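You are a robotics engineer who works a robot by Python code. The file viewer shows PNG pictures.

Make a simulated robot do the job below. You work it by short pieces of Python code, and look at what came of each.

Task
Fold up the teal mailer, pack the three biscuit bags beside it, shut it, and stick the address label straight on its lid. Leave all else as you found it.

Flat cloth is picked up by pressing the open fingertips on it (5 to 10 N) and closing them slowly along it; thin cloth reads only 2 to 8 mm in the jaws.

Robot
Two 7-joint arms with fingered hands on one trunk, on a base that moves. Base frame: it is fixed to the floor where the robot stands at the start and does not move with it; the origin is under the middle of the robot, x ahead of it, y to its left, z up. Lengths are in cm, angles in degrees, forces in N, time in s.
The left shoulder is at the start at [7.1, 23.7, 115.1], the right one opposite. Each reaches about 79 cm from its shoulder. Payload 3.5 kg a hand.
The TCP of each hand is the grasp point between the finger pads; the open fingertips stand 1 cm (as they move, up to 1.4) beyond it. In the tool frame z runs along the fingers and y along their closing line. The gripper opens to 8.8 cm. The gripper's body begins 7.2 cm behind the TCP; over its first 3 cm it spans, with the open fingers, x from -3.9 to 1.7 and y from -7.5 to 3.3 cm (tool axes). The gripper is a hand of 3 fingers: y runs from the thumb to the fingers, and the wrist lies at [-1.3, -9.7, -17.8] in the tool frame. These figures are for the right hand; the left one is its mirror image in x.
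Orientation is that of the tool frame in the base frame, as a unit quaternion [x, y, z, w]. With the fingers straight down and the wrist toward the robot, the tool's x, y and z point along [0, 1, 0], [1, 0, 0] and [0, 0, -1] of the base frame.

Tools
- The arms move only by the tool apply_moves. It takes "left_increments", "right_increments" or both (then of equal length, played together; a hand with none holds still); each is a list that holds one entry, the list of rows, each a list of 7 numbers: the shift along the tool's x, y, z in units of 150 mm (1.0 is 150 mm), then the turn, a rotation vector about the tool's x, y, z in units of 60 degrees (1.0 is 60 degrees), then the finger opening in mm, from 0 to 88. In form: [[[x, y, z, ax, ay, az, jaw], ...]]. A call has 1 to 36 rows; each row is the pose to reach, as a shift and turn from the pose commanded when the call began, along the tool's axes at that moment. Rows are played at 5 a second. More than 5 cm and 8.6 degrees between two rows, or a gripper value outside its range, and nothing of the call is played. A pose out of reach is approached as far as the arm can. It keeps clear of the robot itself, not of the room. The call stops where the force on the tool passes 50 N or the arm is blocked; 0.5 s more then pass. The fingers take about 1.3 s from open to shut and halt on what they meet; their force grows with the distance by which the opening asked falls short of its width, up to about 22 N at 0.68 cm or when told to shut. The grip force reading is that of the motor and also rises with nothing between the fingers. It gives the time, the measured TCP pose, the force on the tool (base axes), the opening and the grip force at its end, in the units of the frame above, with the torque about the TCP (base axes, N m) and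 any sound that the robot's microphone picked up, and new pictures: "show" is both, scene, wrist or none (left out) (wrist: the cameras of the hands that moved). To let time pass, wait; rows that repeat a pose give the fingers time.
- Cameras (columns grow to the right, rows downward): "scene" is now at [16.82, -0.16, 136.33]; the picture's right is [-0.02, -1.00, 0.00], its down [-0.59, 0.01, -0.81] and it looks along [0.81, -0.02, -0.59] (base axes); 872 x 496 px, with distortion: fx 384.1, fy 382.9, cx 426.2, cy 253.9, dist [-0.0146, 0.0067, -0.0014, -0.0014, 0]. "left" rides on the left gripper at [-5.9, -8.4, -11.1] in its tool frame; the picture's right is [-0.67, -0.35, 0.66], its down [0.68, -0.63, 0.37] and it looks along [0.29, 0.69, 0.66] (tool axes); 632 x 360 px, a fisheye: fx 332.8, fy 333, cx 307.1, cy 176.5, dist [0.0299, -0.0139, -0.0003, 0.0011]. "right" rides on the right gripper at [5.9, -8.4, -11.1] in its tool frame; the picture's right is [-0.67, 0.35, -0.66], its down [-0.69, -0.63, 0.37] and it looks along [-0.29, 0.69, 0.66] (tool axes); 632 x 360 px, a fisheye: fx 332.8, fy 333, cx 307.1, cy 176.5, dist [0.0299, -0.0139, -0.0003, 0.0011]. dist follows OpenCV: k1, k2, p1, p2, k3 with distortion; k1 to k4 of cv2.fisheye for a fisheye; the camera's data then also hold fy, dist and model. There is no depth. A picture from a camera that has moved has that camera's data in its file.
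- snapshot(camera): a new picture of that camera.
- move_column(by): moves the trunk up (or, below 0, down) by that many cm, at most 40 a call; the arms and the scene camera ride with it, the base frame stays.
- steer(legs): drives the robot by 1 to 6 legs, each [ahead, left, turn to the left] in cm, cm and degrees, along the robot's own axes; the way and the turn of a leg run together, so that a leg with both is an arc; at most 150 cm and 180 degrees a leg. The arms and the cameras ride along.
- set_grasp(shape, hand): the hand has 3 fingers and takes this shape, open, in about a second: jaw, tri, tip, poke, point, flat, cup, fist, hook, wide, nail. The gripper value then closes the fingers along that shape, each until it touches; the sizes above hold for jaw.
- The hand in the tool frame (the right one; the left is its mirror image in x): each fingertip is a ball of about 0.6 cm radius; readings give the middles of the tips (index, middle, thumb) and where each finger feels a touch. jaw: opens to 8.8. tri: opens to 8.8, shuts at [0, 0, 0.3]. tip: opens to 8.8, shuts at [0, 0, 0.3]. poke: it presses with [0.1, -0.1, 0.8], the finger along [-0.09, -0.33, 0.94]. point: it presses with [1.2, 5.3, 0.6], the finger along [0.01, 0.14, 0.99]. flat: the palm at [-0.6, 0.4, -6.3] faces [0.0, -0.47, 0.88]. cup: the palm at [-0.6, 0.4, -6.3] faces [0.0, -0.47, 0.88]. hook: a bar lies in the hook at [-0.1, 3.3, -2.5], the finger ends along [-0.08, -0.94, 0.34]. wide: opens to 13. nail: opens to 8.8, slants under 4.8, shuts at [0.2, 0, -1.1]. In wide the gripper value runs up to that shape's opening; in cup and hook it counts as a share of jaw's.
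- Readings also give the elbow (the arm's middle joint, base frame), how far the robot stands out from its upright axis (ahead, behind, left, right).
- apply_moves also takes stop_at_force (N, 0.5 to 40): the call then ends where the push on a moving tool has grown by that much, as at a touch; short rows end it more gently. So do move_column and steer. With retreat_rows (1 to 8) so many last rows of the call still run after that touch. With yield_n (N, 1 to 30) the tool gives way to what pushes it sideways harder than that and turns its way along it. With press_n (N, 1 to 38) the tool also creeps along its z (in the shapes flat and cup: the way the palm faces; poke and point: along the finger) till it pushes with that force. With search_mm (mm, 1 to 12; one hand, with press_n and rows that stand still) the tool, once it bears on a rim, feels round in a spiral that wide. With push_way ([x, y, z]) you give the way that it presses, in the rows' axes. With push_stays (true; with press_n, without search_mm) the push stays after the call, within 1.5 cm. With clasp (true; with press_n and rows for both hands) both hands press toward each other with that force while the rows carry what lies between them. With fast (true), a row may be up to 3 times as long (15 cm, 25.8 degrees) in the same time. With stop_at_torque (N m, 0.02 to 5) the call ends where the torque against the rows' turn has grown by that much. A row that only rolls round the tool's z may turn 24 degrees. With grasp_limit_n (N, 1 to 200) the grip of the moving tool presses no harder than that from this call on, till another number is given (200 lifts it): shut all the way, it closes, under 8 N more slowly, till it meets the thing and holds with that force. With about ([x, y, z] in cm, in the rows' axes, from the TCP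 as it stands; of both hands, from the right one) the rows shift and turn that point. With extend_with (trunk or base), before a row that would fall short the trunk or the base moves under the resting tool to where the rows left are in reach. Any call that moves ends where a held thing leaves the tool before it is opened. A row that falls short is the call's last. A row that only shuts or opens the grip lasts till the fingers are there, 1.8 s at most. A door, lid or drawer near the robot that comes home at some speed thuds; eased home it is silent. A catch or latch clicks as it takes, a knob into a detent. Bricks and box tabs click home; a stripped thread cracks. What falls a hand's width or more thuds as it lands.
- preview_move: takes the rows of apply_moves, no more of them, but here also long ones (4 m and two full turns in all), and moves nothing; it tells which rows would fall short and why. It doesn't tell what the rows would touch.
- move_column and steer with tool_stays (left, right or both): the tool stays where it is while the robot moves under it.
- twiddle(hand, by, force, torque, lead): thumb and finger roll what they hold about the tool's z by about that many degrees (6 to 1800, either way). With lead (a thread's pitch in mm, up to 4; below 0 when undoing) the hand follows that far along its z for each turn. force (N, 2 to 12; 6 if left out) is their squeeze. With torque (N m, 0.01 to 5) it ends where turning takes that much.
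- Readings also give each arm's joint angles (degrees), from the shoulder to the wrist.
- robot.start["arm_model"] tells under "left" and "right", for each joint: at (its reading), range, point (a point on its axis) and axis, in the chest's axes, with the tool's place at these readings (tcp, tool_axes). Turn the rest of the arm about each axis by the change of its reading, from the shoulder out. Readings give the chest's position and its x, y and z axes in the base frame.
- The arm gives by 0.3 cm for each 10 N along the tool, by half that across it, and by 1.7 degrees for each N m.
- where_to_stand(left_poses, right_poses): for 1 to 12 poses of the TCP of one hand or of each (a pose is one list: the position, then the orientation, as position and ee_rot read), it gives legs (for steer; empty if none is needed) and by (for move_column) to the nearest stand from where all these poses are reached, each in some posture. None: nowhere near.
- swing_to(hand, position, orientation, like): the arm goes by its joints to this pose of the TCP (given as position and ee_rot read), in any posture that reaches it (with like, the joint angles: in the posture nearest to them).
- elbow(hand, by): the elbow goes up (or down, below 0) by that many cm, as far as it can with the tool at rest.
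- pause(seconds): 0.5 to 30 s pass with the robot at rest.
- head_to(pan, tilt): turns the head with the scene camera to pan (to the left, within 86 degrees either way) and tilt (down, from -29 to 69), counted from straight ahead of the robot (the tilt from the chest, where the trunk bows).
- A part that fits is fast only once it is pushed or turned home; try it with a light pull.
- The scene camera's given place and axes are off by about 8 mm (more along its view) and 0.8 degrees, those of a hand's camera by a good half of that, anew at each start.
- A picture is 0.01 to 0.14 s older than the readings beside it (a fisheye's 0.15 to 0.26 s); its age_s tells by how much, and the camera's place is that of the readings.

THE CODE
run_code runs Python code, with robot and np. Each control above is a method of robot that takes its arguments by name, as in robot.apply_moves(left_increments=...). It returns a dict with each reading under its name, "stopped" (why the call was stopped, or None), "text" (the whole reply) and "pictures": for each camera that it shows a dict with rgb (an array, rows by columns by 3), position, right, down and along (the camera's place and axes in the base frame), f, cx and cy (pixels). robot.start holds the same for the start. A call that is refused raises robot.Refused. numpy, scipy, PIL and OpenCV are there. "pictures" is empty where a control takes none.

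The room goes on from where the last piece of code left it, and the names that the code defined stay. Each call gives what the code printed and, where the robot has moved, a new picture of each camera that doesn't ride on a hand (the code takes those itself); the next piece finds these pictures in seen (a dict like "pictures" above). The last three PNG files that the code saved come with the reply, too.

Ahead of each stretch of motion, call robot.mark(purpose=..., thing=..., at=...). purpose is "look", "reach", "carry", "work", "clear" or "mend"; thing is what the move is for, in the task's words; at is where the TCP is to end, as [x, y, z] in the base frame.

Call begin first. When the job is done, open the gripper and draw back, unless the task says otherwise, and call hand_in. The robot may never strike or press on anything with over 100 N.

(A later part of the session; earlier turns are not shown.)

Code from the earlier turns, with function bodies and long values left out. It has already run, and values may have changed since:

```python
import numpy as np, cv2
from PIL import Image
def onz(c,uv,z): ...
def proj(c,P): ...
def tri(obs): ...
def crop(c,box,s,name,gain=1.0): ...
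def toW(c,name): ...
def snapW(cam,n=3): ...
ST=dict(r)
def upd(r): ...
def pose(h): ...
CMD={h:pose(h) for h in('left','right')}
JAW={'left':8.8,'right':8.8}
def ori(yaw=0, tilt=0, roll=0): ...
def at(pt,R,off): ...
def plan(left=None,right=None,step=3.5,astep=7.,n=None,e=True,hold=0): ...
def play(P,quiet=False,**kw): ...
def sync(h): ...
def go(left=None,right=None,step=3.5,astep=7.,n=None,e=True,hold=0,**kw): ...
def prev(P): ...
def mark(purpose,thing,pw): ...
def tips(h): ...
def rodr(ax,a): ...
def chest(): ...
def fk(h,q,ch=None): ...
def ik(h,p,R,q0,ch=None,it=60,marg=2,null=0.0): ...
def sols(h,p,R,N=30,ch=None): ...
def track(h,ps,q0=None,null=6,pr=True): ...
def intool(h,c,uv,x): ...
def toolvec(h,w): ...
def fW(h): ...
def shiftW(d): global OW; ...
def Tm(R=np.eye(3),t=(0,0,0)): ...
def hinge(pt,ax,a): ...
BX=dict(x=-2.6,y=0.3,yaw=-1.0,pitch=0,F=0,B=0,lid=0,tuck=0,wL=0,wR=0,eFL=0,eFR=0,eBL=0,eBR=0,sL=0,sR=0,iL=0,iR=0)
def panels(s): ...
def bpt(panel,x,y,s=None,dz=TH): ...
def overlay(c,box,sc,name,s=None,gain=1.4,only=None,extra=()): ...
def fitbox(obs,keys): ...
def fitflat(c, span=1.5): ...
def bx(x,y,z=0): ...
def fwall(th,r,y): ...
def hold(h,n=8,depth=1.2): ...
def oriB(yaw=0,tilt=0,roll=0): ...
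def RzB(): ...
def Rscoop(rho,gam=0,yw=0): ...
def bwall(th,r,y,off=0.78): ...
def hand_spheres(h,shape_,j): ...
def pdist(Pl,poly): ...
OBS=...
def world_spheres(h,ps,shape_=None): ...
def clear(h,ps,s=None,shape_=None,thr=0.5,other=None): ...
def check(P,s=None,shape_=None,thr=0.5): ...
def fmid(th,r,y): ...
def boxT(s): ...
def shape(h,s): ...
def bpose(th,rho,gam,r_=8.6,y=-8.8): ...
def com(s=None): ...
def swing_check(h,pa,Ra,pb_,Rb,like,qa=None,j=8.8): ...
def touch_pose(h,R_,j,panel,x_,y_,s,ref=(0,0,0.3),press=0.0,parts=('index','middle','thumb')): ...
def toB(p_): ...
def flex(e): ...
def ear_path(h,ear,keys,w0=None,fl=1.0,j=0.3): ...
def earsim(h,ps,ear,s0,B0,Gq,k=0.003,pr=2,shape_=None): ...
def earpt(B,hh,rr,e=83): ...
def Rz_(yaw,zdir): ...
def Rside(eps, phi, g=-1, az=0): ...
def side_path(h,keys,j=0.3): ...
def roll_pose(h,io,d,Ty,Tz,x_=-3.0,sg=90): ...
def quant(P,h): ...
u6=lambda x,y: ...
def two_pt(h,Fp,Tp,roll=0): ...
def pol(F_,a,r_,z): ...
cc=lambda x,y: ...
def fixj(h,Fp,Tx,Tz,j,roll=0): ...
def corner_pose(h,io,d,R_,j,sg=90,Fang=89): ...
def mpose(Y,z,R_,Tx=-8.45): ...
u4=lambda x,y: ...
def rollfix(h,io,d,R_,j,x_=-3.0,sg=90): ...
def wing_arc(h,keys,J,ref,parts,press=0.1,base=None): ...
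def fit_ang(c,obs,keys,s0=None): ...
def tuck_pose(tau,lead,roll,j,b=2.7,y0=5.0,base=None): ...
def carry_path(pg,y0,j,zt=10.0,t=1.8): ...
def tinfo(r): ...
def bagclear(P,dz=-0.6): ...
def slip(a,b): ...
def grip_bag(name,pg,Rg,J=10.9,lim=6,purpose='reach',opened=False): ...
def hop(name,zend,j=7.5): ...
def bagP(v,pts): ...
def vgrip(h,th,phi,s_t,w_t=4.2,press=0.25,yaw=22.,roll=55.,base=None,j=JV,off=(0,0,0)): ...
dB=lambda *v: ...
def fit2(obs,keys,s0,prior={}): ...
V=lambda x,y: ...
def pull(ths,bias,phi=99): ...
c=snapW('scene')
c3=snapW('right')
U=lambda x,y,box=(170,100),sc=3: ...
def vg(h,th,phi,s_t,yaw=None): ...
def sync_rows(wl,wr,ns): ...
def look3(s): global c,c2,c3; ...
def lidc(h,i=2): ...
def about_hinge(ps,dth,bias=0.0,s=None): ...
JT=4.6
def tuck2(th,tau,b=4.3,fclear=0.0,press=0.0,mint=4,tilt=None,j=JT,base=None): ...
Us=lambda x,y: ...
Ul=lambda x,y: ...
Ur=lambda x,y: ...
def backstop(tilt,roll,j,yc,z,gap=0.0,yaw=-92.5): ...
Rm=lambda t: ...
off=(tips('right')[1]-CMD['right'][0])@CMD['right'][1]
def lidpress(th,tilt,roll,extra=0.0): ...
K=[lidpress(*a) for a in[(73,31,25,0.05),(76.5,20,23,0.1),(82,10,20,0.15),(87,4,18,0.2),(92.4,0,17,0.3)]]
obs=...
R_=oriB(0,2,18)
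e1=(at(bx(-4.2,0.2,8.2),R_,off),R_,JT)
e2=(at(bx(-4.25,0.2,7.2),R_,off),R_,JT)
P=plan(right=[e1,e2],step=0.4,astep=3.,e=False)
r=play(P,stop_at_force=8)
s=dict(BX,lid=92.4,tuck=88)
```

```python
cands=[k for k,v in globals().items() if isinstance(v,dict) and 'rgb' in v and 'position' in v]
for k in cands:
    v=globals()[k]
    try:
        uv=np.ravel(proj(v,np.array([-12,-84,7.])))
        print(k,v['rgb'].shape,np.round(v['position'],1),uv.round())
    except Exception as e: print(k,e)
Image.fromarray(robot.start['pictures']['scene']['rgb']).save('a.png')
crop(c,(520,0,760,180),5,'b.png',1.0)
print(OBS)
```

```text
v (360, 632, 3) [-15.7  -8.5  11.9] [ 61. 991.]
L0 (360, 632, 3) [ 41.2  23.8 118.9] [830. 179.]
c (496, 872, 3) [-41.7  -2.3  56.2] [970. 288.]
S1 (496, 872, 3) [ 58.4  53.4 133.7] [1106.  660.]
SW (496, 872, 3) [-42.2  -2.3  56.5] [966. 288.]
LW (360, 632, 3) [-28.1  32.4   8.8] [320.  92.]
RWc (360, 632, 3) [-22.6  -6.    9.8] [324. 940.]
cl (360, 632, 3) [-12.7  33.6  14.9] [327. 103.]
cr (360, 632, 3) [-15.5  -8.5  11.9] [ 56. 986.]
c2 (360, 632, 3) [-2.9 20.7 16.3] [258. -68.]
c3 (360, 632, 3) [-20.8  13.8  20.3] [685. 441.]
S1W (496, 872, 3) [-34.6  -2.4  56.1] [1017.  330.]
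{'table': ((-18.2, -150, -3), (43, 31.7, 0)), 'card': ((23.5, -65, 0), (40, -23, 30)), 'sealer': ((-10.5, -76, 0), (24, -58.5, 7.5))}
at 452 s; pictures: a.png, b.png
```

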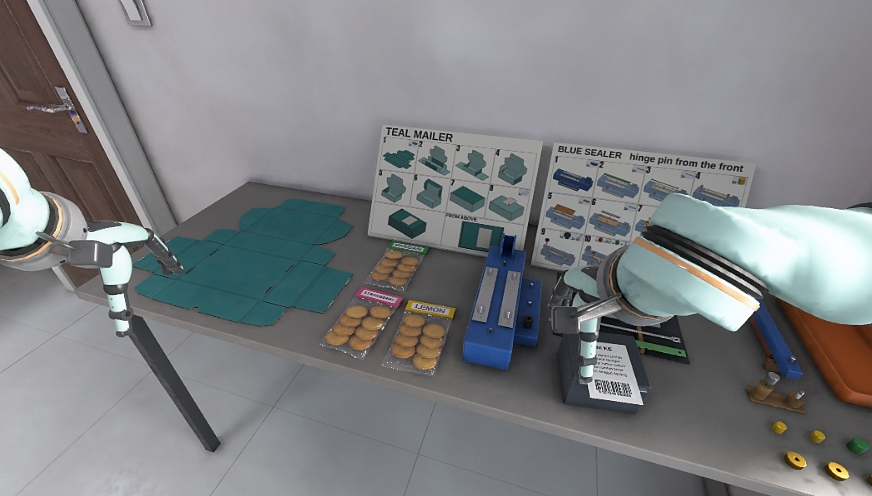

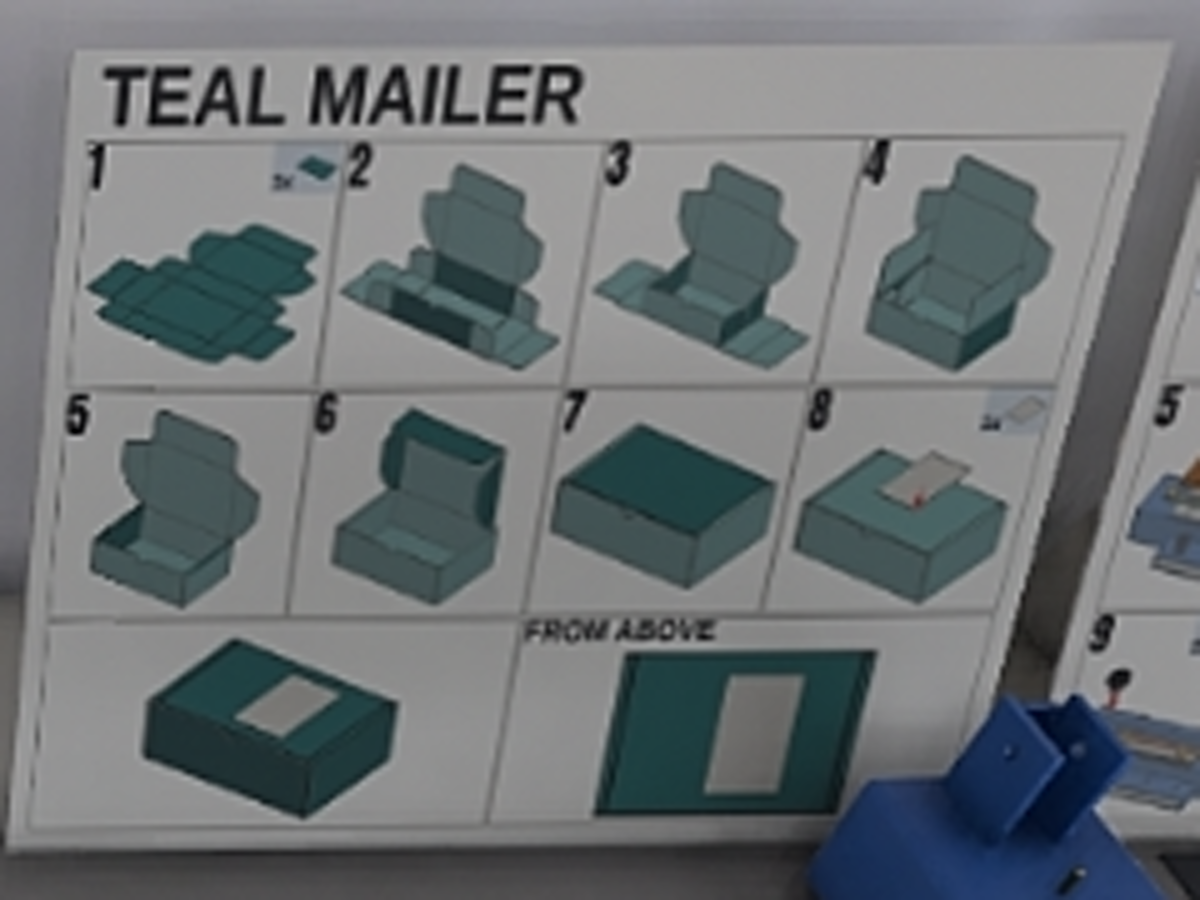

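```python
mark('look','address label',pose('right')[0])
r=robot.head_to(pan=-45,tilt=38); upd(r)
D1=snapW('scene')
uv=np.ravel(proj(D1,np.array([-10,-84,5.]))); print(uv, D1['position'])
x0,y0=int(uv[0])-70,int(uv[1])-55
crop(D1,(x0,y0,x0+150,y0+110),8,'a.png',1.3); print(x0,y0)
```

```text
[522.932296   201.66993422] [-44.23717692  -8.88016897  57.74046435]
452 146
at 454 s; pictures: scene, a.png
```

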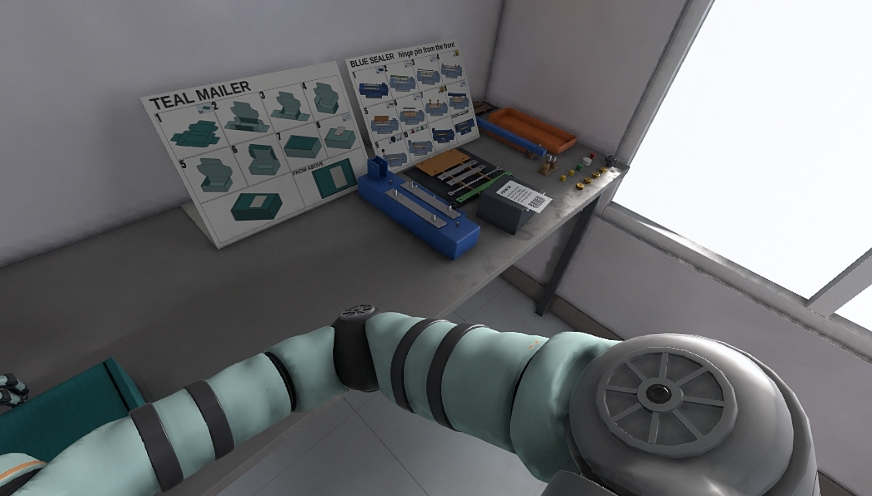

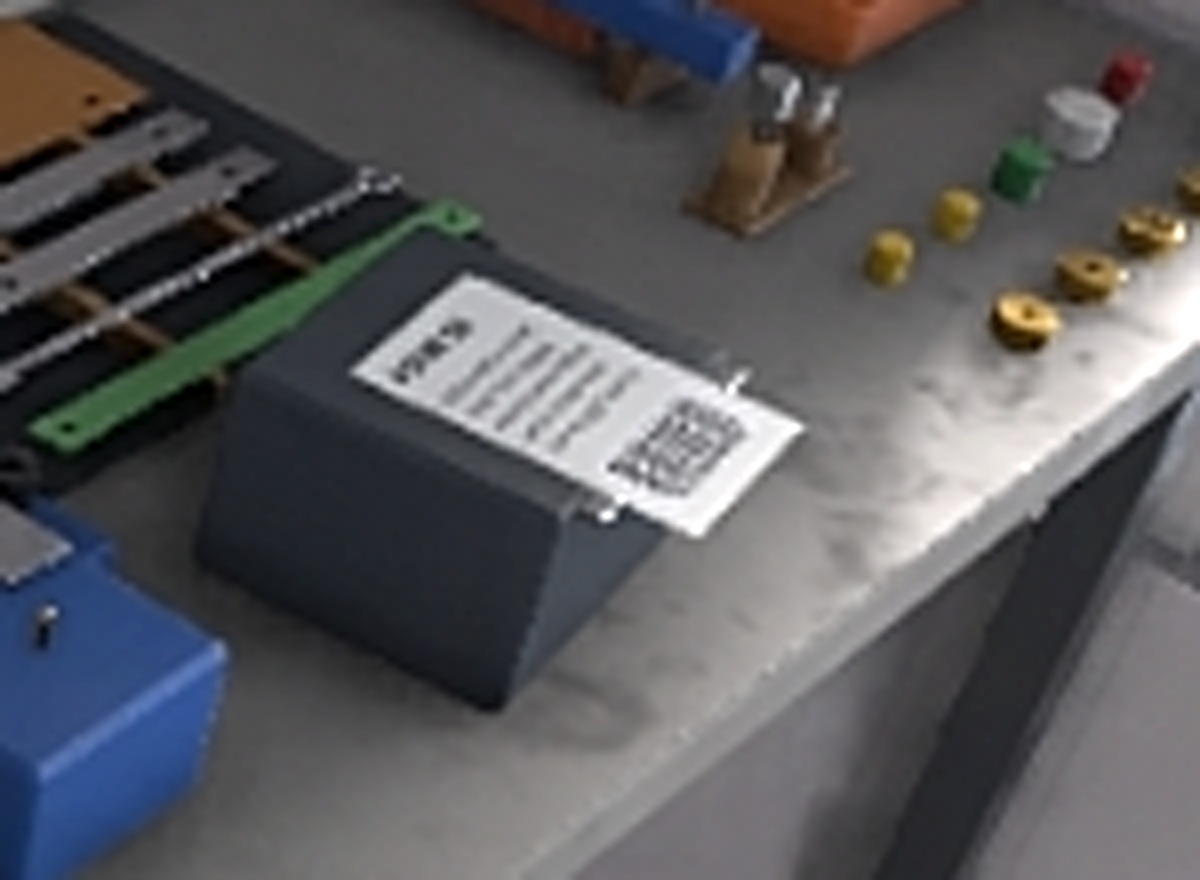

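```python
S0W=toW(robot.start['pictures']['scene'],'scene'); print(S0W['position'])
crop(S0W,(545,320,665,425),9,'a.png',1.2)
Image.fromarray(robot.start['pictures']['right']['rgb']).resize((1264,720)).save('b.png')
```

```text
[-56.37976913 -66.57080898  58.72582986]
at 454 s; pictures: a.png, b.png
```

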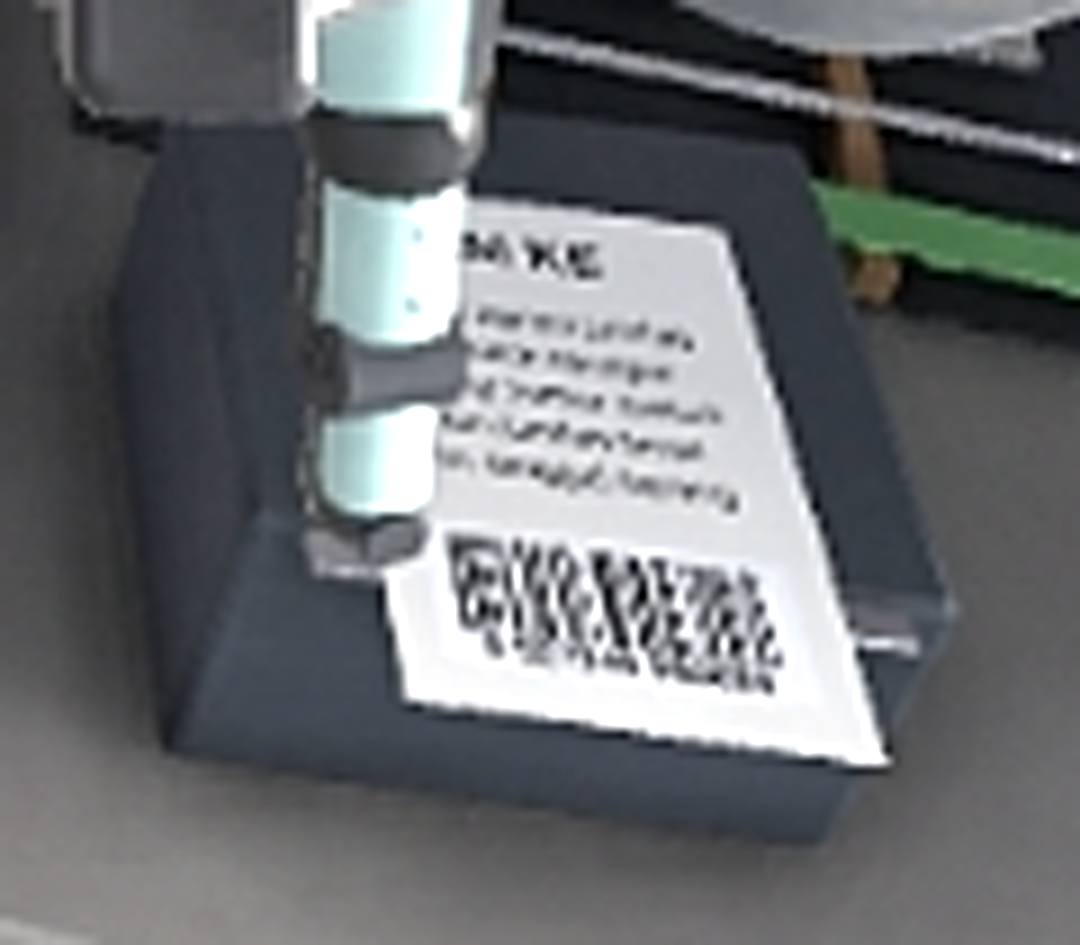

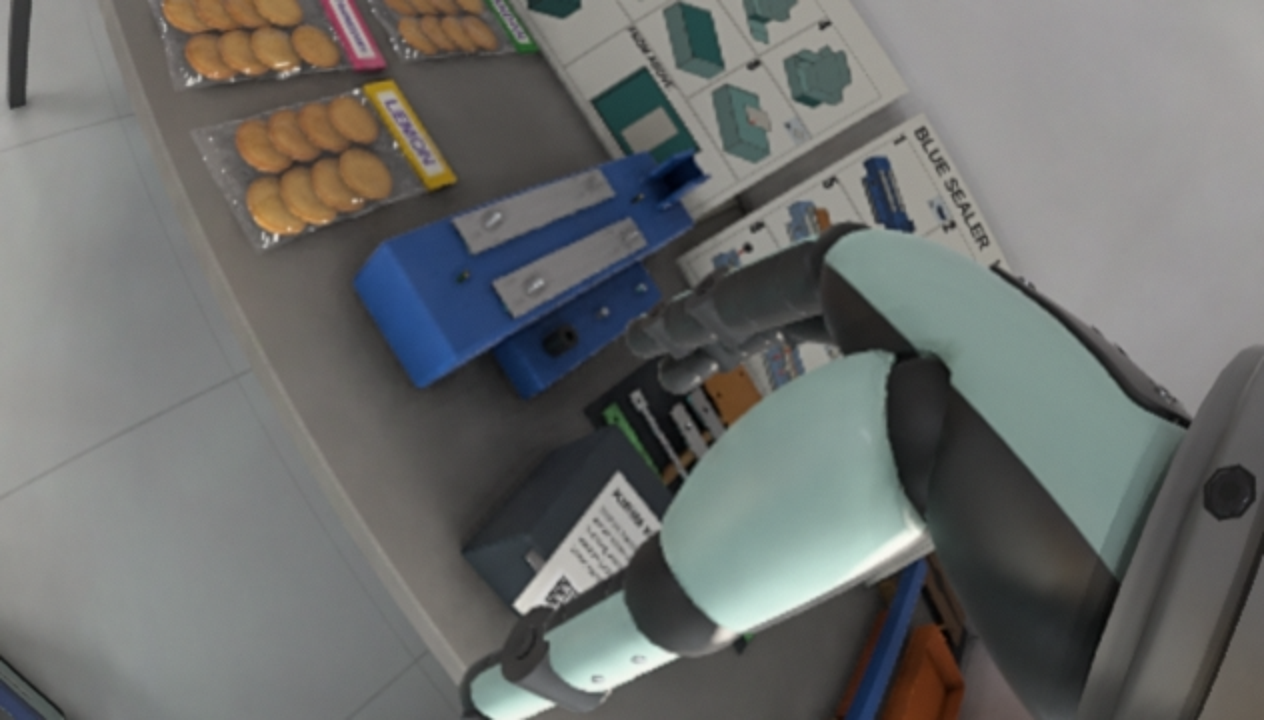

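```python
Ua=lambda x,y:(545+(x+.5)/9-.5,320+(y+.5)/9-.5)
Ub=lambda x,y:(452+(x+.5)/8-.5,146+(y+.5)/8-.5)
for n,a_,b_ in[('label NL',(405,697),(698,538)),('label NR',(889,765),(806,428)),('label FR',(726,230),(468,273)),('disp top NL',(258,512),(565,512)),('disp bot NL',(165,750),(493,714)),('disp top FR',(800,150),(432,222)),('bar R',(920,645),(748,375)),('bar L',(312,572),(603,520))]:
    X,e=tri([(S0W,Ua(*a_)),(D1,Ub(*b_))]); print(n,X.round(2),e)
print(onz(D1,Ub(350,372),9.0))
```

```text
label NL [-16.7  -79.34   7.73] [array([ 0.1, -0.5]), array([0.1, 0.3])]
label NR [-15.69 -86.89   7.72] [array([ 0.1, -0.2]), array([0. , 0.1])]
label FR [ -4.31 -85.33   7.78] [array([ 0.1, -0.4]), array([0.1, 0.3])]
disp top NL [-13.73 -76.91   7.95] [array([ 0.2, -0.7]), array([0.2, 0.5])]
disp bot NL [-13.57 -76.85   0.41] [array([ 0.1, -0.4]), array([0.1, 0.3])]
disp top FR [ -1.77 -86.88   7.8 ] [array([ 0.1, -0.3]), array([0.1, 0.2])]
bar R [-13.16 -87.62   7.88] [array([ 0.1, -0.4]), array([0.1, 0.3])]
bar L [-14.48 -77.88   7.65] [array([ 0.2, -0.8]), array([0.2, 0.5])]
[ -6.2362595  -76.21086158   9.        ]
at 454 s; pictures: none, as the robot has not moved
```

```python
print({k:[ (j['range']) for j in v['joints']] if isinstance(v,dict) and 'joints' in v else str(v)[:900] for k,v in robot.start['arm_model'].items()}['right'])
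LY=7.8; Lc=np.array([-16.2,-83.1,7.5]); Ld=np.array([np.cos(np.radians(LY)),np.sin(np.radians(LY)),0])
Rg=ori(LY,90,0); print(Rg.round(2))
pg=Lc+Ld*0.9
for dy in (25,32,40,48):
    print('drive',dy); 
    o=sols('right',pg+[0,dy,0],Rg)
    print(o if o is not None else '')
```

```text
{'at': [100.67, 76.45, -77.29, 131.84, -138.7, 91.59, -124.37], 'range': [[-66.0, 170.0], [-23.0, 147.0], [-147.0, 147.0], [2.0, 144.0], [-164.0, 164.0], [-164.0, 164.0], [-172.0, 172.0]], 'point': [[3.65, -17.35, 0.08], [5.6, -23.39, 2.34], [10.13, -30.55, 5.46], [22.96, -45.58, 13.35], [27.82, -37.32, 13.82], [32.65, -18.55, 12.38], [36.56, -18.55, 8.51]], 'axis': [[-0.0008, -0.9555, 0.2952], [0.1879, -0.29, -0.9384], [0.5013, -0.7933, 0.3456], [-0.3692, 0.1651, 0.9146], [0.2486, 0.9658, -0.0741], [-0.1473, 0.4899, -0.8592], [0.7106, 0.0007, -0.7036]], 'slides': [False, False, False, False, False, False, False], 'tcp': [44.8, -17.27, -3.82], 'tool_axes': [[0.0002, 1.0, 0.0012], [0.9896, -0.0004, 0.1441], [0.1441, 0.0011, -0.9896]]}
[[-0.14  0.    0.99]
 [ 0.99  0.    0.14]
 [ 0.    1.   -0.  ]]
drive 25
[array([ 13.69426254,  24.45286715,  52.26917479,  46.57058854,
       -65.76379695,  99.77974894,  27.17427196]), array([  26.06961134,   19.21890375,   84.83750944,   46.95441671,
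        150.50286474, -116.11614225,  -74.1595275 ]), array([  8.14781453,  56.01402521, -32.5406158 ,  46.2390274 ,
        19.70323789, 107.49883907,  -9.75320603]), array([   4.73827118,   39.5971124 ,   10.78072869,   45.98969198,
       -140.35334806,  -94.61746301, -112.1218634 ]), array([ 27.89440546,  64.86781264, -89.24600041,  46.97178392,
        44.59831524, 135.88223346, -31.42738712]), array([  24.38960053,   19.45909969,   80.73120822,   46.93025407,
       -101.58903373,  113.58341353,   28.95166186])]
drive 32
[array([  28.07650963,    3.16850747,   87.92557757,   67.83368641,
       -109.93036091,  114.71146118,   34.08153496]), array([  36.54666338,    4.02813539,  103.32730867,   67.76964804,
        141.76351654, -128.76517606,  -59.83657813]), array([ -2.43099004,  49.5579955 , -16.56446469,  66.6477717 ,
        14.90778663,  90.957929  , -11.7430951 ]), array([ -1.84609209,  27.1488451 ,  19.58341971,  66.68568955,
       -23.92527913,  80.34514699,  15.51714601]), array([  -3.95051542,   39.21866621,    0.67821822,   66.54725256,
       -133.08457436,  -83.42444369, -131.10229768]), array([ 11.06919602,   9.10194189,  55.58938211,  67.4397614 ,
       -70.64714946,  91.92457441,  34.16641232]), array([ 17.00897595,   5.67695408,  67.48892636,  67.66119711,
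       155.86704257, -99.31090332, -82.99968535]), array([   0.23394862,   55.35933781,  -27.9423343 ,   66.86221412,
        -98.05280873,  -97.24363282, -139.78257419])]
drive 40
[array([ 22.61901462,  67.74758673, -77.40897789,  82.49257265,
        38.02806072, 124.20178002, -56.70684955]), array([ 12.08092379,  -6.98668121,  59.83786113,  82.19750488,
       -81.1943645 ,  91.80808319,  36.38068865]), array([  24.42665732,  -11.31503345,   80.33154385,   82.49652789,
        145.68105207, -107.35257569,  -75.68646953]), array([ -7.82815828,  25.02360103,   7.79686025,  81.10160144,
       -11.59116363,  71.21388587,   4.42291079]), array([  16.99584023,   66.51404274,  -68.20974553,   82.38551482,
        -63.35865041, -117.61874164, -152.94846291]), array([  -5.53592309,   46.71770101,  -20.07390414,   81.26258345,
       -112.01473934,  -83.87223252, -154.28546078]), array([  41.50539495,   67.15705991, -107.65741771,   82.44453738,
        -22.4461519 , -150.43449197, -131.57221001])]
drive 48
[array([   2.18196516,  -13.68377939,   42.42225847,   90.96029328,
        155.6387107 ,  -80.97176731, -103.16181459]), array([-10.17538409,  18.11415861,   1.90271368,  90.17372602,
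       -11.14701745,  64.81230899,  -2.07904901]), array([  39.15104433,   63.19177943, -100.84792258,   91.74848671,
         34.83262394,  140.49767164,  -82.81421696]), array([  15.84855073,   61.02647531,  -65.7157519 ,   91.57072206,
        -70.92258103, -110.28601618, -169.92264338]), array([ -10.22175748,   20.17537825,   -0.26003956,   90.18173064,
       -152.26362235,  -65.15269142, -149.3570655 ]), array([ 11.81384469, -20.69139109,  59.27544699,  91.39994962,
       -87.72460051,  92.887954  ,  33.15311312]), array([  43.92768451,   62.23079889, -108.10037823,   91.67018246,
        -26.44352506, -149.04469914, -147.41154747])]
at 454 s; pictures: none, as the robot has not moved
```

```python
sync('right'); print(CMD['right'][0])
def tpath(h,wps,q0=None,start=None):
    keep=CMD[h]
    if start is not None: CMD[h]=start
    P_=plan(**{h:wps},step=3,astep=6); CMD[h]=keep
    return track(h,P_[h],q0),P_
for rel in (0,20,35):
  for dy in (35,45):
    Rg=ori(LY+rel,90,0); pg=Lc+Ld*0.9+[0,dy,0]
    pre=pg-Rg[:,2]*8
    print('rel',rel,'dy',dy)
    q,P_=tpath('right',[(CMD['right'][0]+[-1,-1,5],CMD['right'][1],4.6),(pre,Rg,3),(pg,Rg,3)])
    Rp=oriB(0,-20,0)@ori(0,0,0).T@ori(rel,90,0); pp=bx(-4.5,-1,11)
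    q,P_=tpath('right',[(pre+[0,0,6],Rg,0),(pp,Rp,0)],q,(pg,Rg))
```

```text
[-12.02319235  11.60154648   8.49880271]
rel 0 dy 35
right maxerr 16.21 qend [ -0.  60. -36.  76. -90. -99. 170.] min [ -22.   11.  -84.   76.  -90. -117.  123.] max [ 65.  84. -29. 142.  55. -76. 170.] elbow [-52. -51.  20.]
right maxerr 14.65 qend [ 25. -10. -55.  77. -79. -73. 115.] min [-25. -10. -56.  77. -90. -99. 111.] max [ 25.  69. -19. 125. -79. -66. 170.] elbow [-43. -17.   9.]
rel 0 dy 45
right maxerr 9.24 qend [  2.  56. -43.  89. -90. -95. 170.] min [ -13.   11.  -90.   89.  -90. -117.  123.] max [ 65.  77. -40. 140.  55. -88. 170.] elbow [-52. -50.  18.]
right maxerr 7.85 qend [ 26.  -9. -56.  77. -77. -74. 115.] min [-18.  -9. -58.  77. -90. -97. 112.] max [ 26.  66. -32. 125. -77. -70. 170.] elbow [-42. -18.   9.]
rel 20 dy 35
right maxerr 27.28 qend [   8.   65.  -47.   65.  -90. -114.  170.] min [ -10.   11.  -76.   65.  -90. -122.  123.] max [ 65.  85. -36. 142.  55. -65. 170.] elbow [-49. -52.  22.]
right maxerr 25.36 qend [ 30.   4. -61.  87. -74. -61. 125.] min [ -16.    4.  -61.   68.  -90. -115.  124.] max [ 30.  81. -27. 121. -74. -59. 170.] elbow [-39. -24.   9.]
rel 20 dy 45
right maxerr 19.01 qend [  12.   65.  -56.   81.  -90. -106.  170.] min [  -3.   11.  -81.   81.  -90. -115.  123.] max [ 65.  81. -49. 140.  55. -73. 170.] elbow [-48. -52.  22.]
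right maxerr 17.25 qend [ 31.   5. -62.  87. -73. -62. 125.] min [ -10.    5.  -62.   84.  -90. -109.  125.] max [ 31.  79. -40. 122. -73. -61. 170.] elbow [-39. -24.   9.]
rel 35 dy 35
right maxerr 36.96 qend [  13.   65.  -50.   56.  -90. -127.  170.] min [   1.   11.  -70.   53.  -92. -138.  121.] max [ 65.  90. -35. 140.  55. -50. 170.] elbow [-47. -52.  22.]
right maxerr 34.5 qend [ 37.  14. -67.  88. -75. -56. 142.] min [  -7.   14.  -67.   58.  -90. -129.  142.] max [ 37.  85. -30. 115. -75. -56. 170.] elbow [-35. -28.  11.]
rel 35 dy 45
right maxerr 27.05 qend [  20.   67.  -65.   74.  -90. -117.  170.] min [   6.   11.  -74.   73.  -91. -126.  123.] max [ 65.  85. -54. 139.  55. -55. 170.] elbow [-45. -52.  23.]
right maxerr 25.36 qend [ 38.  14. -68.  88. -74. -57. 143.] min [   1.   14.  -70.   75.  -90. -120.  143.] max [ 38.  84. -48. 116. -74. -57. 170.] elbow [-35. -29.  11.]
at 454 s; pictures: none, as the robot has not moved
```

```python
for rel in (-10,-20,-30):
  for dy in (22,30,38,46):
    Rg=ori(LY+rel,90,0); pg=Lc+Ld*0.9+[0,dy,0]
    pre=pg-Rg[:,2]*7
    print('rel',rel,'dy',dy)
    q,P_=tpath('right',[(CMD['right'][0]+[-1,-1,5],CMD['right'][1],4.6),(pre,Rg,3),(pg,Rg,3)])
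  Rp=oriB(0,-20,0)@ori(0,0,0).T@ori(rel,90,0); pp=bx(-4.5,-1,11)
  q,P_=tpath('right',[(pre+[0,0,6],Rg,0),(pp,Rp,0)],q,(pg,Rg))
```

```text
rel -10 dy 22
right maxerr 19.99 qend [  2.  58. -26.  55. -90. -99. 170.] min [ -28.   11.  -77.   55.  -90. -120.  123.] max [ 65.  89. -16. 142.  55. -65. 170.] elbow [-51. -51.  19.]
rel -10 dy 30
right maxerr 14.28 qend [ -3.  57. -27.  72. -90. -95. 170.] min [ -24.   11.  -82.   72.  -90. -121.  123.] max [ 65.  84. -22. 142.  55. -72. 170.] elbow [-54. -50.  19.]
rel -10 dy 38
right maxerr 9.0 qend [ -3.  54. -32.  84. -90. -93. 170.] min [ -18.   11.  -87.   84.  -90. -121.  123.] max [ 65.  78. -29. 141.  55. -84. 170.] elbow [-54. -49.  18.]
rel -10 dy 46
right maxerr 4.0 qend [ -1.  49. -38.  92. -90. -92. 170.] min [ -10.   11.  -90.   92.  -90. -122.  123.] max [ 65.  71. -38. 138.  55. -92. 170.] elbow [-53. -47.  16.]
right maxerr 2.97 qend [ 27. -16. -54.  69. -78. -84. 115.] min [-17. -16. -57.  69. -90. -92. 109.] max [ 27.  58. -32. 124. -78. -77. 170.] elbow [-43. -14.  10.]
rel -20 dy 22
right maxerr 14.61 qend [ -1.  54. -20.  61. -90. -92. 170.] min [ -26.   11.  -80.   61.  -90. -125.  123.] max [ 65.  85. -15. 142.  55. -70. 170.] elbow [-53. -50.  18.]
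rel -20 dy 30
right maxerr 9.24 qend [ -5.  51. -22.  77. -90. -90. 170.] min [ -22.   11.  -84.   77.  -90. -126.  123.] max [ 65.  79. -19. 141.  55. -81. 170.] elbow [-55. -49.  17.]
rel -20 dy 38
right maxerr 4.45 qend [ -5.  47. -26.  87. -90. -89. 170.] min [ -16.   11.  -87.   87.  -90. -127.  123.] max [ 65.  72. -26. 139.  55. -89. 170.] elbow [-55. -47.  15.]
rel -20 dy 46
right maxerr 0.74 qend [  2.  48. -42.  94. -79. -99. 170.] min [  -3.   11.  -90.   94.  -79. -129.  123.] max [ 65.  63. -42. 136.  55. -99. 170.] elbow [-53. -47.  15.]
right maxerr 0.36 qend [ 32. -21. -54.  58. -71. -98. 119.] min [ -11.  -21.  -59.   58.  -80. -100.  108.] max [ 32.  55. -39. 123. -71. -90. 169.] elbow [-41. -12.  12.]
rel -30 dy 22
right maxerr 9.76 qend [ -2.  49. -14.  66. -90. -87. 170.] min [ -22.   11.  -81.   66.  -90. -131.  123.] max [ 65.  80. -11. 142.  55. -78. 170.] elbow [-54. -48.  16.]
rel -30 dy 30
right maxerr 4.72 qend [ -6.  45. -16.  80. -90. -86. 170.] min [ -18.   11.  -83.   80.  -90. -132.  123.] max [ 65.  73. -15. 139.  55. -86. 170.] elbow [-56. -46.  15.]
rel -30 dy 38
right maxerr 0.84 qend [ -4.  44. -27.  89. -83. -92. 170.] min [ -10.   11.  -85.   89.  -83. -134.  123.] max [ 65.  65. -27. 136.  55. -92. 170.] elbow [-55. -46.  14.]
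rel -30 dy 46
right maxerr 0.0 qend [  11.   50.  -56.   95.  -57. -119.  168.] min [   7.   11.  -87.   95.  -57. -137.  123.] max [  65.   55.  -56.  132.   55. -103.  170.] elbow [-48. -47.  16.]
right maxerr 4.15 qend [  45.  -21.  -60.   43.  -46. -121.  130.] min [   0.  -21.  -64.   43.  -68. -121.  111.] max [  45.   56.  -53.  121.  -46. -110.  166.] elbow [-37. -10.  15.]
at 454 s; pictures: none, as the robot has not moved
```

```python
DY=38
Rg=ori(LY,90,0); pg=Lc+Ld*0.9+[0,DY,0]; pre=pg-Rg[:,2]*8+[0,0,3]
up=CMD['right'][0]+[-4,-4,9]
q1,_=tpath('right',[(up,CMD['right'][1],4.6)])
for q0 in ([-2,30,5,75,-5,75,0],[0,50,-25,78,15,90,-20]):
    q2,e=ik('right',pre,Rg,np.array(q0,float),it=100,null=0.3); print(q2.round(),e,'elbow',fk('right',q2)[2][3].round())
    print([fk('right',q1+(q2-q1)*t)[0].round().tolist() for t in np.linspace(0,1,9)])
    q3,_=tpath('right',[(pg,Rg,3)],q2,(pre,Rg))
    for back in (30,38,46):
        Rp=oriB(0,70,0); pp=bx(-4.5,-1,11)+[0,DY-back,0]
        print(' back',back); q4,_=tpath('right',[(pre+[0,0,6],Rg,0),(pp+[-6,-10,6],Rp,0),(pp,Rp,0)],q3,(pg,Rg))
print(ST['stands out'] if 'stands out' in ST else [k for k in ST])
```

```text
right maxerr 0.0 qend [  64.   14.  -55.  117.   67. -128.  134.] min [  63.   11.  -64.  100.   49. -128.  123.] max [  64.   14.  -55.  117.   67. -103.  134.] elbow [-25. -25.  21.]
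[-22.  32.   9.  92.  -3.  75.   2.] 1.0197832975132766e-08 elbow [-65. -42.  14.]
[[-16.0, 8.0, 17.0], [-14.0, 8.0, 15.0], [-10.0, 6.0, 14.0], [-6.0, 1.0, 13.0], [-3.0, -8.0, 11.0], [-3.0, -19.0, 10.0], [-7.0, -29.0, 8.0], [-14.0, -39.0, 9.0], [-23.0, -46.0, 10.0]]
right maxerr 0.0 qend [-7. 31.  4. 78. -5. 74.  1.] min [-20.  31.   4.  78.  -5.  74.   1.] max [-7. 32.  8. 90. -4. 74.  2.] elbow [-57. -41.  11.]
 back 30
right maxerr 2.01 qend [  40.  -21.  -61.   53.   62.   87. -104.] min [ -30.  -21.  -61.   53.   -9.   19. -107.] max [ 40.  34.  14. 131.  62.  87.   6.] elbow [-39. -11.  14.]
 back 38
right maxerr 2.79 qend [ 12. -21. -41.  76.  41.  54. -92.] min [-30. -21. -41.  76.  -8.  15. -92.] max [ 12.  34.  14. 132.  41.  72.   6.] elbow [-49. -13.   9.]
 back 46
right maxerr 1.8 qend [ -2. -21. -30.  92.  28.  33. -72.] min [-30. -21. -30.  82.  -6.   9. -72.] max [ -2.  34.  14. 132.  28.  72.   6.] elbow [-54. -14.   9.]
[-21.  55. -17.  92.  21.  92. -26.] 3.350756597216533e-08 elbow [-61. -50.  21.]
[[-16.0, 8.0, 17.0], [-15.0, 7.0, 13.0], [-13.0, 5.0, 10.0], [-10.0, 1.0, 8.0], [-8.0, -7.0, 6.0], [-8.0, -16.0, 5.0], [-11.0, -27.0, 5.0], [-16.0, -37.0, 7.0], [-23.0, -46.0, 10.0]]
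right maxerr 0.0 qend [ -4.  50. -22.  78.  21.  88. -23.] min [-18.  50. -22.  78.  21.  88. -26.] max [ -4.  55. -18.  90.  22.  91. -23.] elbow [-55. -48.  16.]
 back 30
right maxerr 0.98 qend [  40.  -21.  -61.   53.   62.   87. -104.] min [ -30.  -21.  -61.   53.   23.   37. -107.] max [ 40.  62.  -9. 132.  62.  87. -23.] elbow [-39. -11.  14.]
 back 38
right maxerr 0.0 qend [ 15. -17. -45.  77.  48.  59. -97.] min [ -30.  -17.  -45.   77.   23.   34. -105.] max [ 15.  63.  -9. 132.  60.  87. -23.] elbow [-47. -14.   9.]
 back 46
right maxerr 0.0 qend [  9.  -7. -42.  93.  55.  50. -96.] min [ -30.   -7.  -42.   82.   23.   32. -107.] max [  9.  63.  -9. 132.  72.  87. -23.] elbow [-50. -20.   7.]
[66.5, 26.3, 40.2, 30.4]
at 454 s; pictures: none, as the robot has not moved
```

```python
BX.update(lid=94.0,tuck=87)
sync('left')
pr,Rr=CMD['right']; pl,Rl=CMD['left']
wr=[(pr+[-0.3,0,3.0],Rr,4.6),(np.array([-17.,-1.,22.]),oriB(0,15,15),3.5)]
wl=[(pl+[0.7,0,4.5],Rl,7),(pl+[-1.5,3,11],Rl,6),(np.array([-13.,27.,23.]),oriB(-87.5,5,3),4.6)]
P=plan(left=wl,right=wr,step=3.5,astep=7.)
check(P,thr=0.8); r=prev(P); q1=track('right',P['right']); track('left',P['left'])
Rg=ori(LY,90,0); pg=Lc+Ld*0.9+[0,DY,0]; pre=pg-Rg[:,2]*9+[0,0,7]
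Rpre=ori(LY,80,0)
q2,e=ik('right',pre,Rpre,np.array([-10,42,-10,85,10,82,-12.]),it=100,null=0.3); print(q2.round(),e,pre)
for t in np.linspace(0,1,11):
    f=fk('right',q1+(q2-q1)*t); n_,C_,r__=world_spheres('right',(f[0],f[1],3.5)); print(f[0].round(),'low',(C_[:,2]-r__).min().round(1),clear('right',(f[0],f[1],3.5),thr=4))
```

```text
left 11 rows; near: {'index-B': [0.5, 0, 0], 'thumb-B': [0.5, 0, 0], 'index-lid': [0.5, 0, 0], 'thumb-lid': [0.5, 0, 0]}
right 11 rows; near: {}
every row is in reach
left fingertips at the last pose, as now bent (base frame): [[86.8, 69.8, 100.8], [88.3, 69.3, 100.9], [89.5, 77.5, 100.2]]
right fingertips at the last pose, as now bent (base frame): [[78.6, 48.1, 100.5], [78.2, 46.8, 100.1], [73.1, 49.4, 99.0]]
right maxerr 0.0 qend [  58.   23.  -49.  137.   69. -144.  136.] min [  58.   10.  -64.   98.   49. -144.  123.] max [  66.   23.  -49.  137.   69. -102.  136.] elbow [-26. -31.  20.]
left maxerr 0.0 qend [  37.   72.  -10.  104.  144. -101.  -22.] min [  37.   30.  -30.   49.  115. -104.  -47.] max [ 66.  72. -10. 104. 144. -91. -21.] elbow [-38.  49.  30.]
[-35.  53.   2. 108.  26.  66. -12.] 1.736463387661756e-08 [-24.22505751 -46.19929614  14.5       ]
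[-17.  -1.  22.] low 20.6 {}
[-17.  -1.  17.] low 16.4 {}
[-17.  -2.  15.] low 13.2 {}
[-16.  -3.  13.] low 11.2 {}
[-14.  -6.  11.] low 10.0 {}
[-12. -11.  10.] low 8.7 {}
[-12. -18.   9.] low 7.4 {}
[-13. -25.   9.] low 6.6 {}
[-15. -33.  10.] low 4.5 {}
[-19. -40.  11.] low 3.4 {}
[-24. -46.  14.] low 3.4 {}
at 454 s; pictures: scene
```

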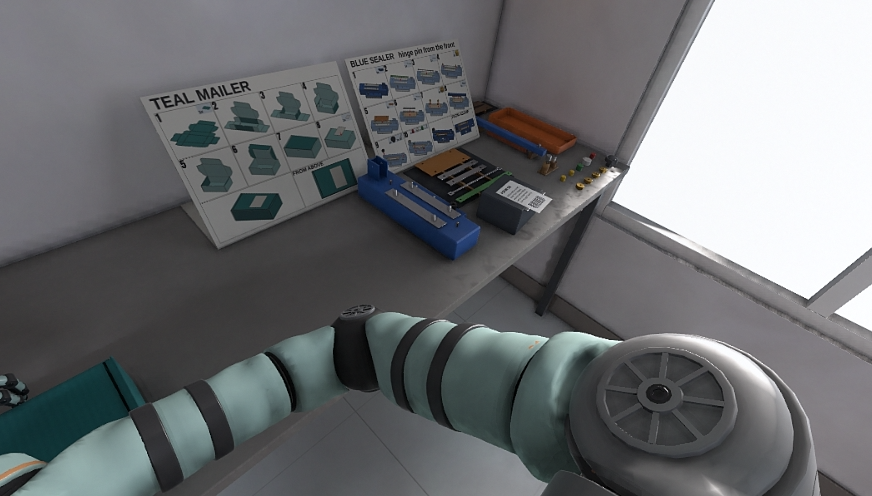

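```python
for st,Rs in[((-12,-12,21),oriB(0,15,10)),((-10,-18,22),oriB(0,25,5)),((-8,-20,22),oriB(0,10,0))]:
    wr=[(pr+[-0.2,-0.2,3.0],Rr,4.6),(np.array(st,float),Rs,3.5)]
    q1,_=tpath('right',wr)
    for pre,Rpre in[(pg-Rg[:,2]*8+[0,0,9],ori(LY,78,0))]:
        q2,e=ik('right',pre,Rpre,np.array([-10,42,-10,85,10,82,-12.]),it=100,null=0.3); print(q2.round(),pre.round(1))
        o=[]
        for t in np.linspace(0,1,9):
            f=fk('right',q1+(q2-q1)*t); n_,C_,r__=world_spheres('right',(f[0],f[1],3.5)); o.append((f[0].round().tolist(),float((C_[:,2]-r__).min().round())))
        print(o)
```

```text
right maxerr 0.0 qend [  53.   48.  -42.  138.   64. -116.  115.] min [  53.   11.  -63.   99.   50. -127.  115.] max [  66.   48.  -42.  138.   66. -103.  127.] elbow [-29. -43.  24.]
[-37.  55.   6. 112.  31.  59. -11.] [-23.2 -46.1  16.5]
[([-12.0, -12.0, 21.0], 20.0), ([-13.0, -11.0, 17.0], 16.0), ([-13.0, -12.0, 15.0], 14.0), ([-12.0, -14.0, 14.0], 12.0), ([-12.0, -18.0, 13.0], 11.0), ([-12.0, -24.0, 13.0], 11.0), ([-14.0, -32.0, 13.0], 9.0), ([-18.0, -39.0, 14.0], 7.0), ([-23.0, -46.0, 16.0], 6.0)]
right maxerr 0.0 qend [  48.   60.  -41.  141.   50. -103.  107.] min [  48.   11.  -63.   99.   50. -130.  107.] max [  66.   60.  -41.  141.   60. -103.  128.] elbow [-33. -48.  27.]
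[-37.  55.   6. 112.  31.  59. -11.] [-23.2 -46.1  16.5]
[([-10.0, -18.0, 22.0], 20.0), ([-11.0, -17.0, 18.0], 16.0), ([-11.0, -17.0, 15.0], 14.0), ([-12.0, -18.0, 14.0], 12.0), ([-12.0, -21.0, 14.0], 12.0), ([-13.0, -26.0, 13.0], 11.0), ([-15.0, -32.0, 14.0], 10.0), ([-18.0, -39.0, 15.0], 7.0), ([-23.0, -46.0, 16.0], 6.0)]
right maxerr 0.0 qend [  55.   57.  -35.  130.   75. -113.  101.] min [  55.   11.  -63.   99.   50. -132.  101.] max [  68.   57.  -35.  130.   78. -103.  128.] elbow [-31. -47.  28.]
[-37.  55.   6. 112.  31.  59. -11.] [-23.2 -46.1  16.5]
[([-8.0, -20.0, 22.0], 21.0), ([-9.0, -19.0, 18.0], 17.0), ([-9.0, -18.0, 15.0], 14.0), ([-9.0, -20.0, 14.0], 12.0), ([-9.0, -23.0, 13.0], 11.0), ([-10.0, -28.0, 13.0], 11.0), ([-13.0, -34.0, 13.0], 10.0), ([-17.0, -40.0, 14.0], 7.0), ([-23.0, -46.0, 16.0], 6.0)]
at 454 s; pictures: none, as the robot has not moved
```

```python
wr=[(pr+[-0.2,-0.2,3.0],Rr,4.6),(np.array([-11.,-14,21.5]),oriB(0,18,8),3.5)]
P=plan(left=wl,right=wr,step=3.5,astep=7.)
check(P,thr=0.4); r=prev(P); assert 'every row is in reach' in r['text']
mark('clear','the shut mailer',P['right'][-1][0])
r=play(P,grasp_limit_n=200)
c=snapW('scene'); c2=snapW('left'); c3=snapW('right')
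overlay(c2,(0,0,632,360),2,'b.png',BX); overlay(c3,(0,0,632,360),2,'c.png',BX); crop(c,(0,320,220,496),5,'a.png',1.6)
```

```text
left 11 rows; near: {}
right 11 rows; near: {}
every row is in reach
left fingertips at the last pose, as now bent (base frame): [[86.8, 69.8, 100.8], [88.3, 69.3, 100.9], [89.5, 77.5, 100.2]]
right fingertips at the last pose, as now bent (base frame): [[80.0, 33.8, 99.9], [79.6, 32.5, 99.7], [74.5, 35.1, 98.2]]
t 456.6 stopped: None
  left W [-13.28  27.01  23.02] err [-0.28  0.01  0.02] 0.1 F [ 0.5 -1.1 -0.2] T [ 0.   -0.01  0.  ] open 4.62 grip 0.1 q [36, 75, -11, 106, 144, -98, -24]
  right W [-10.99 -14.25  21.4 ] err [ 0.01 -0.25 -0.1 ] 0.6 F [0.5 0.5 0.1] T [-0.02  0.   -0.05] open 3.44 grip 0.1 q [53, 53, -42, 139, 61, -111, 112]
   left joints allow a turn about the tool's z of : [30.0, -140.0]
   right joints allow a turn about the tool's z of : [20.0, -320.0]
   stops so far : 1, the hardest at 51 N
at 457 s; pictures: scene, b.png, c.png, a.png
```

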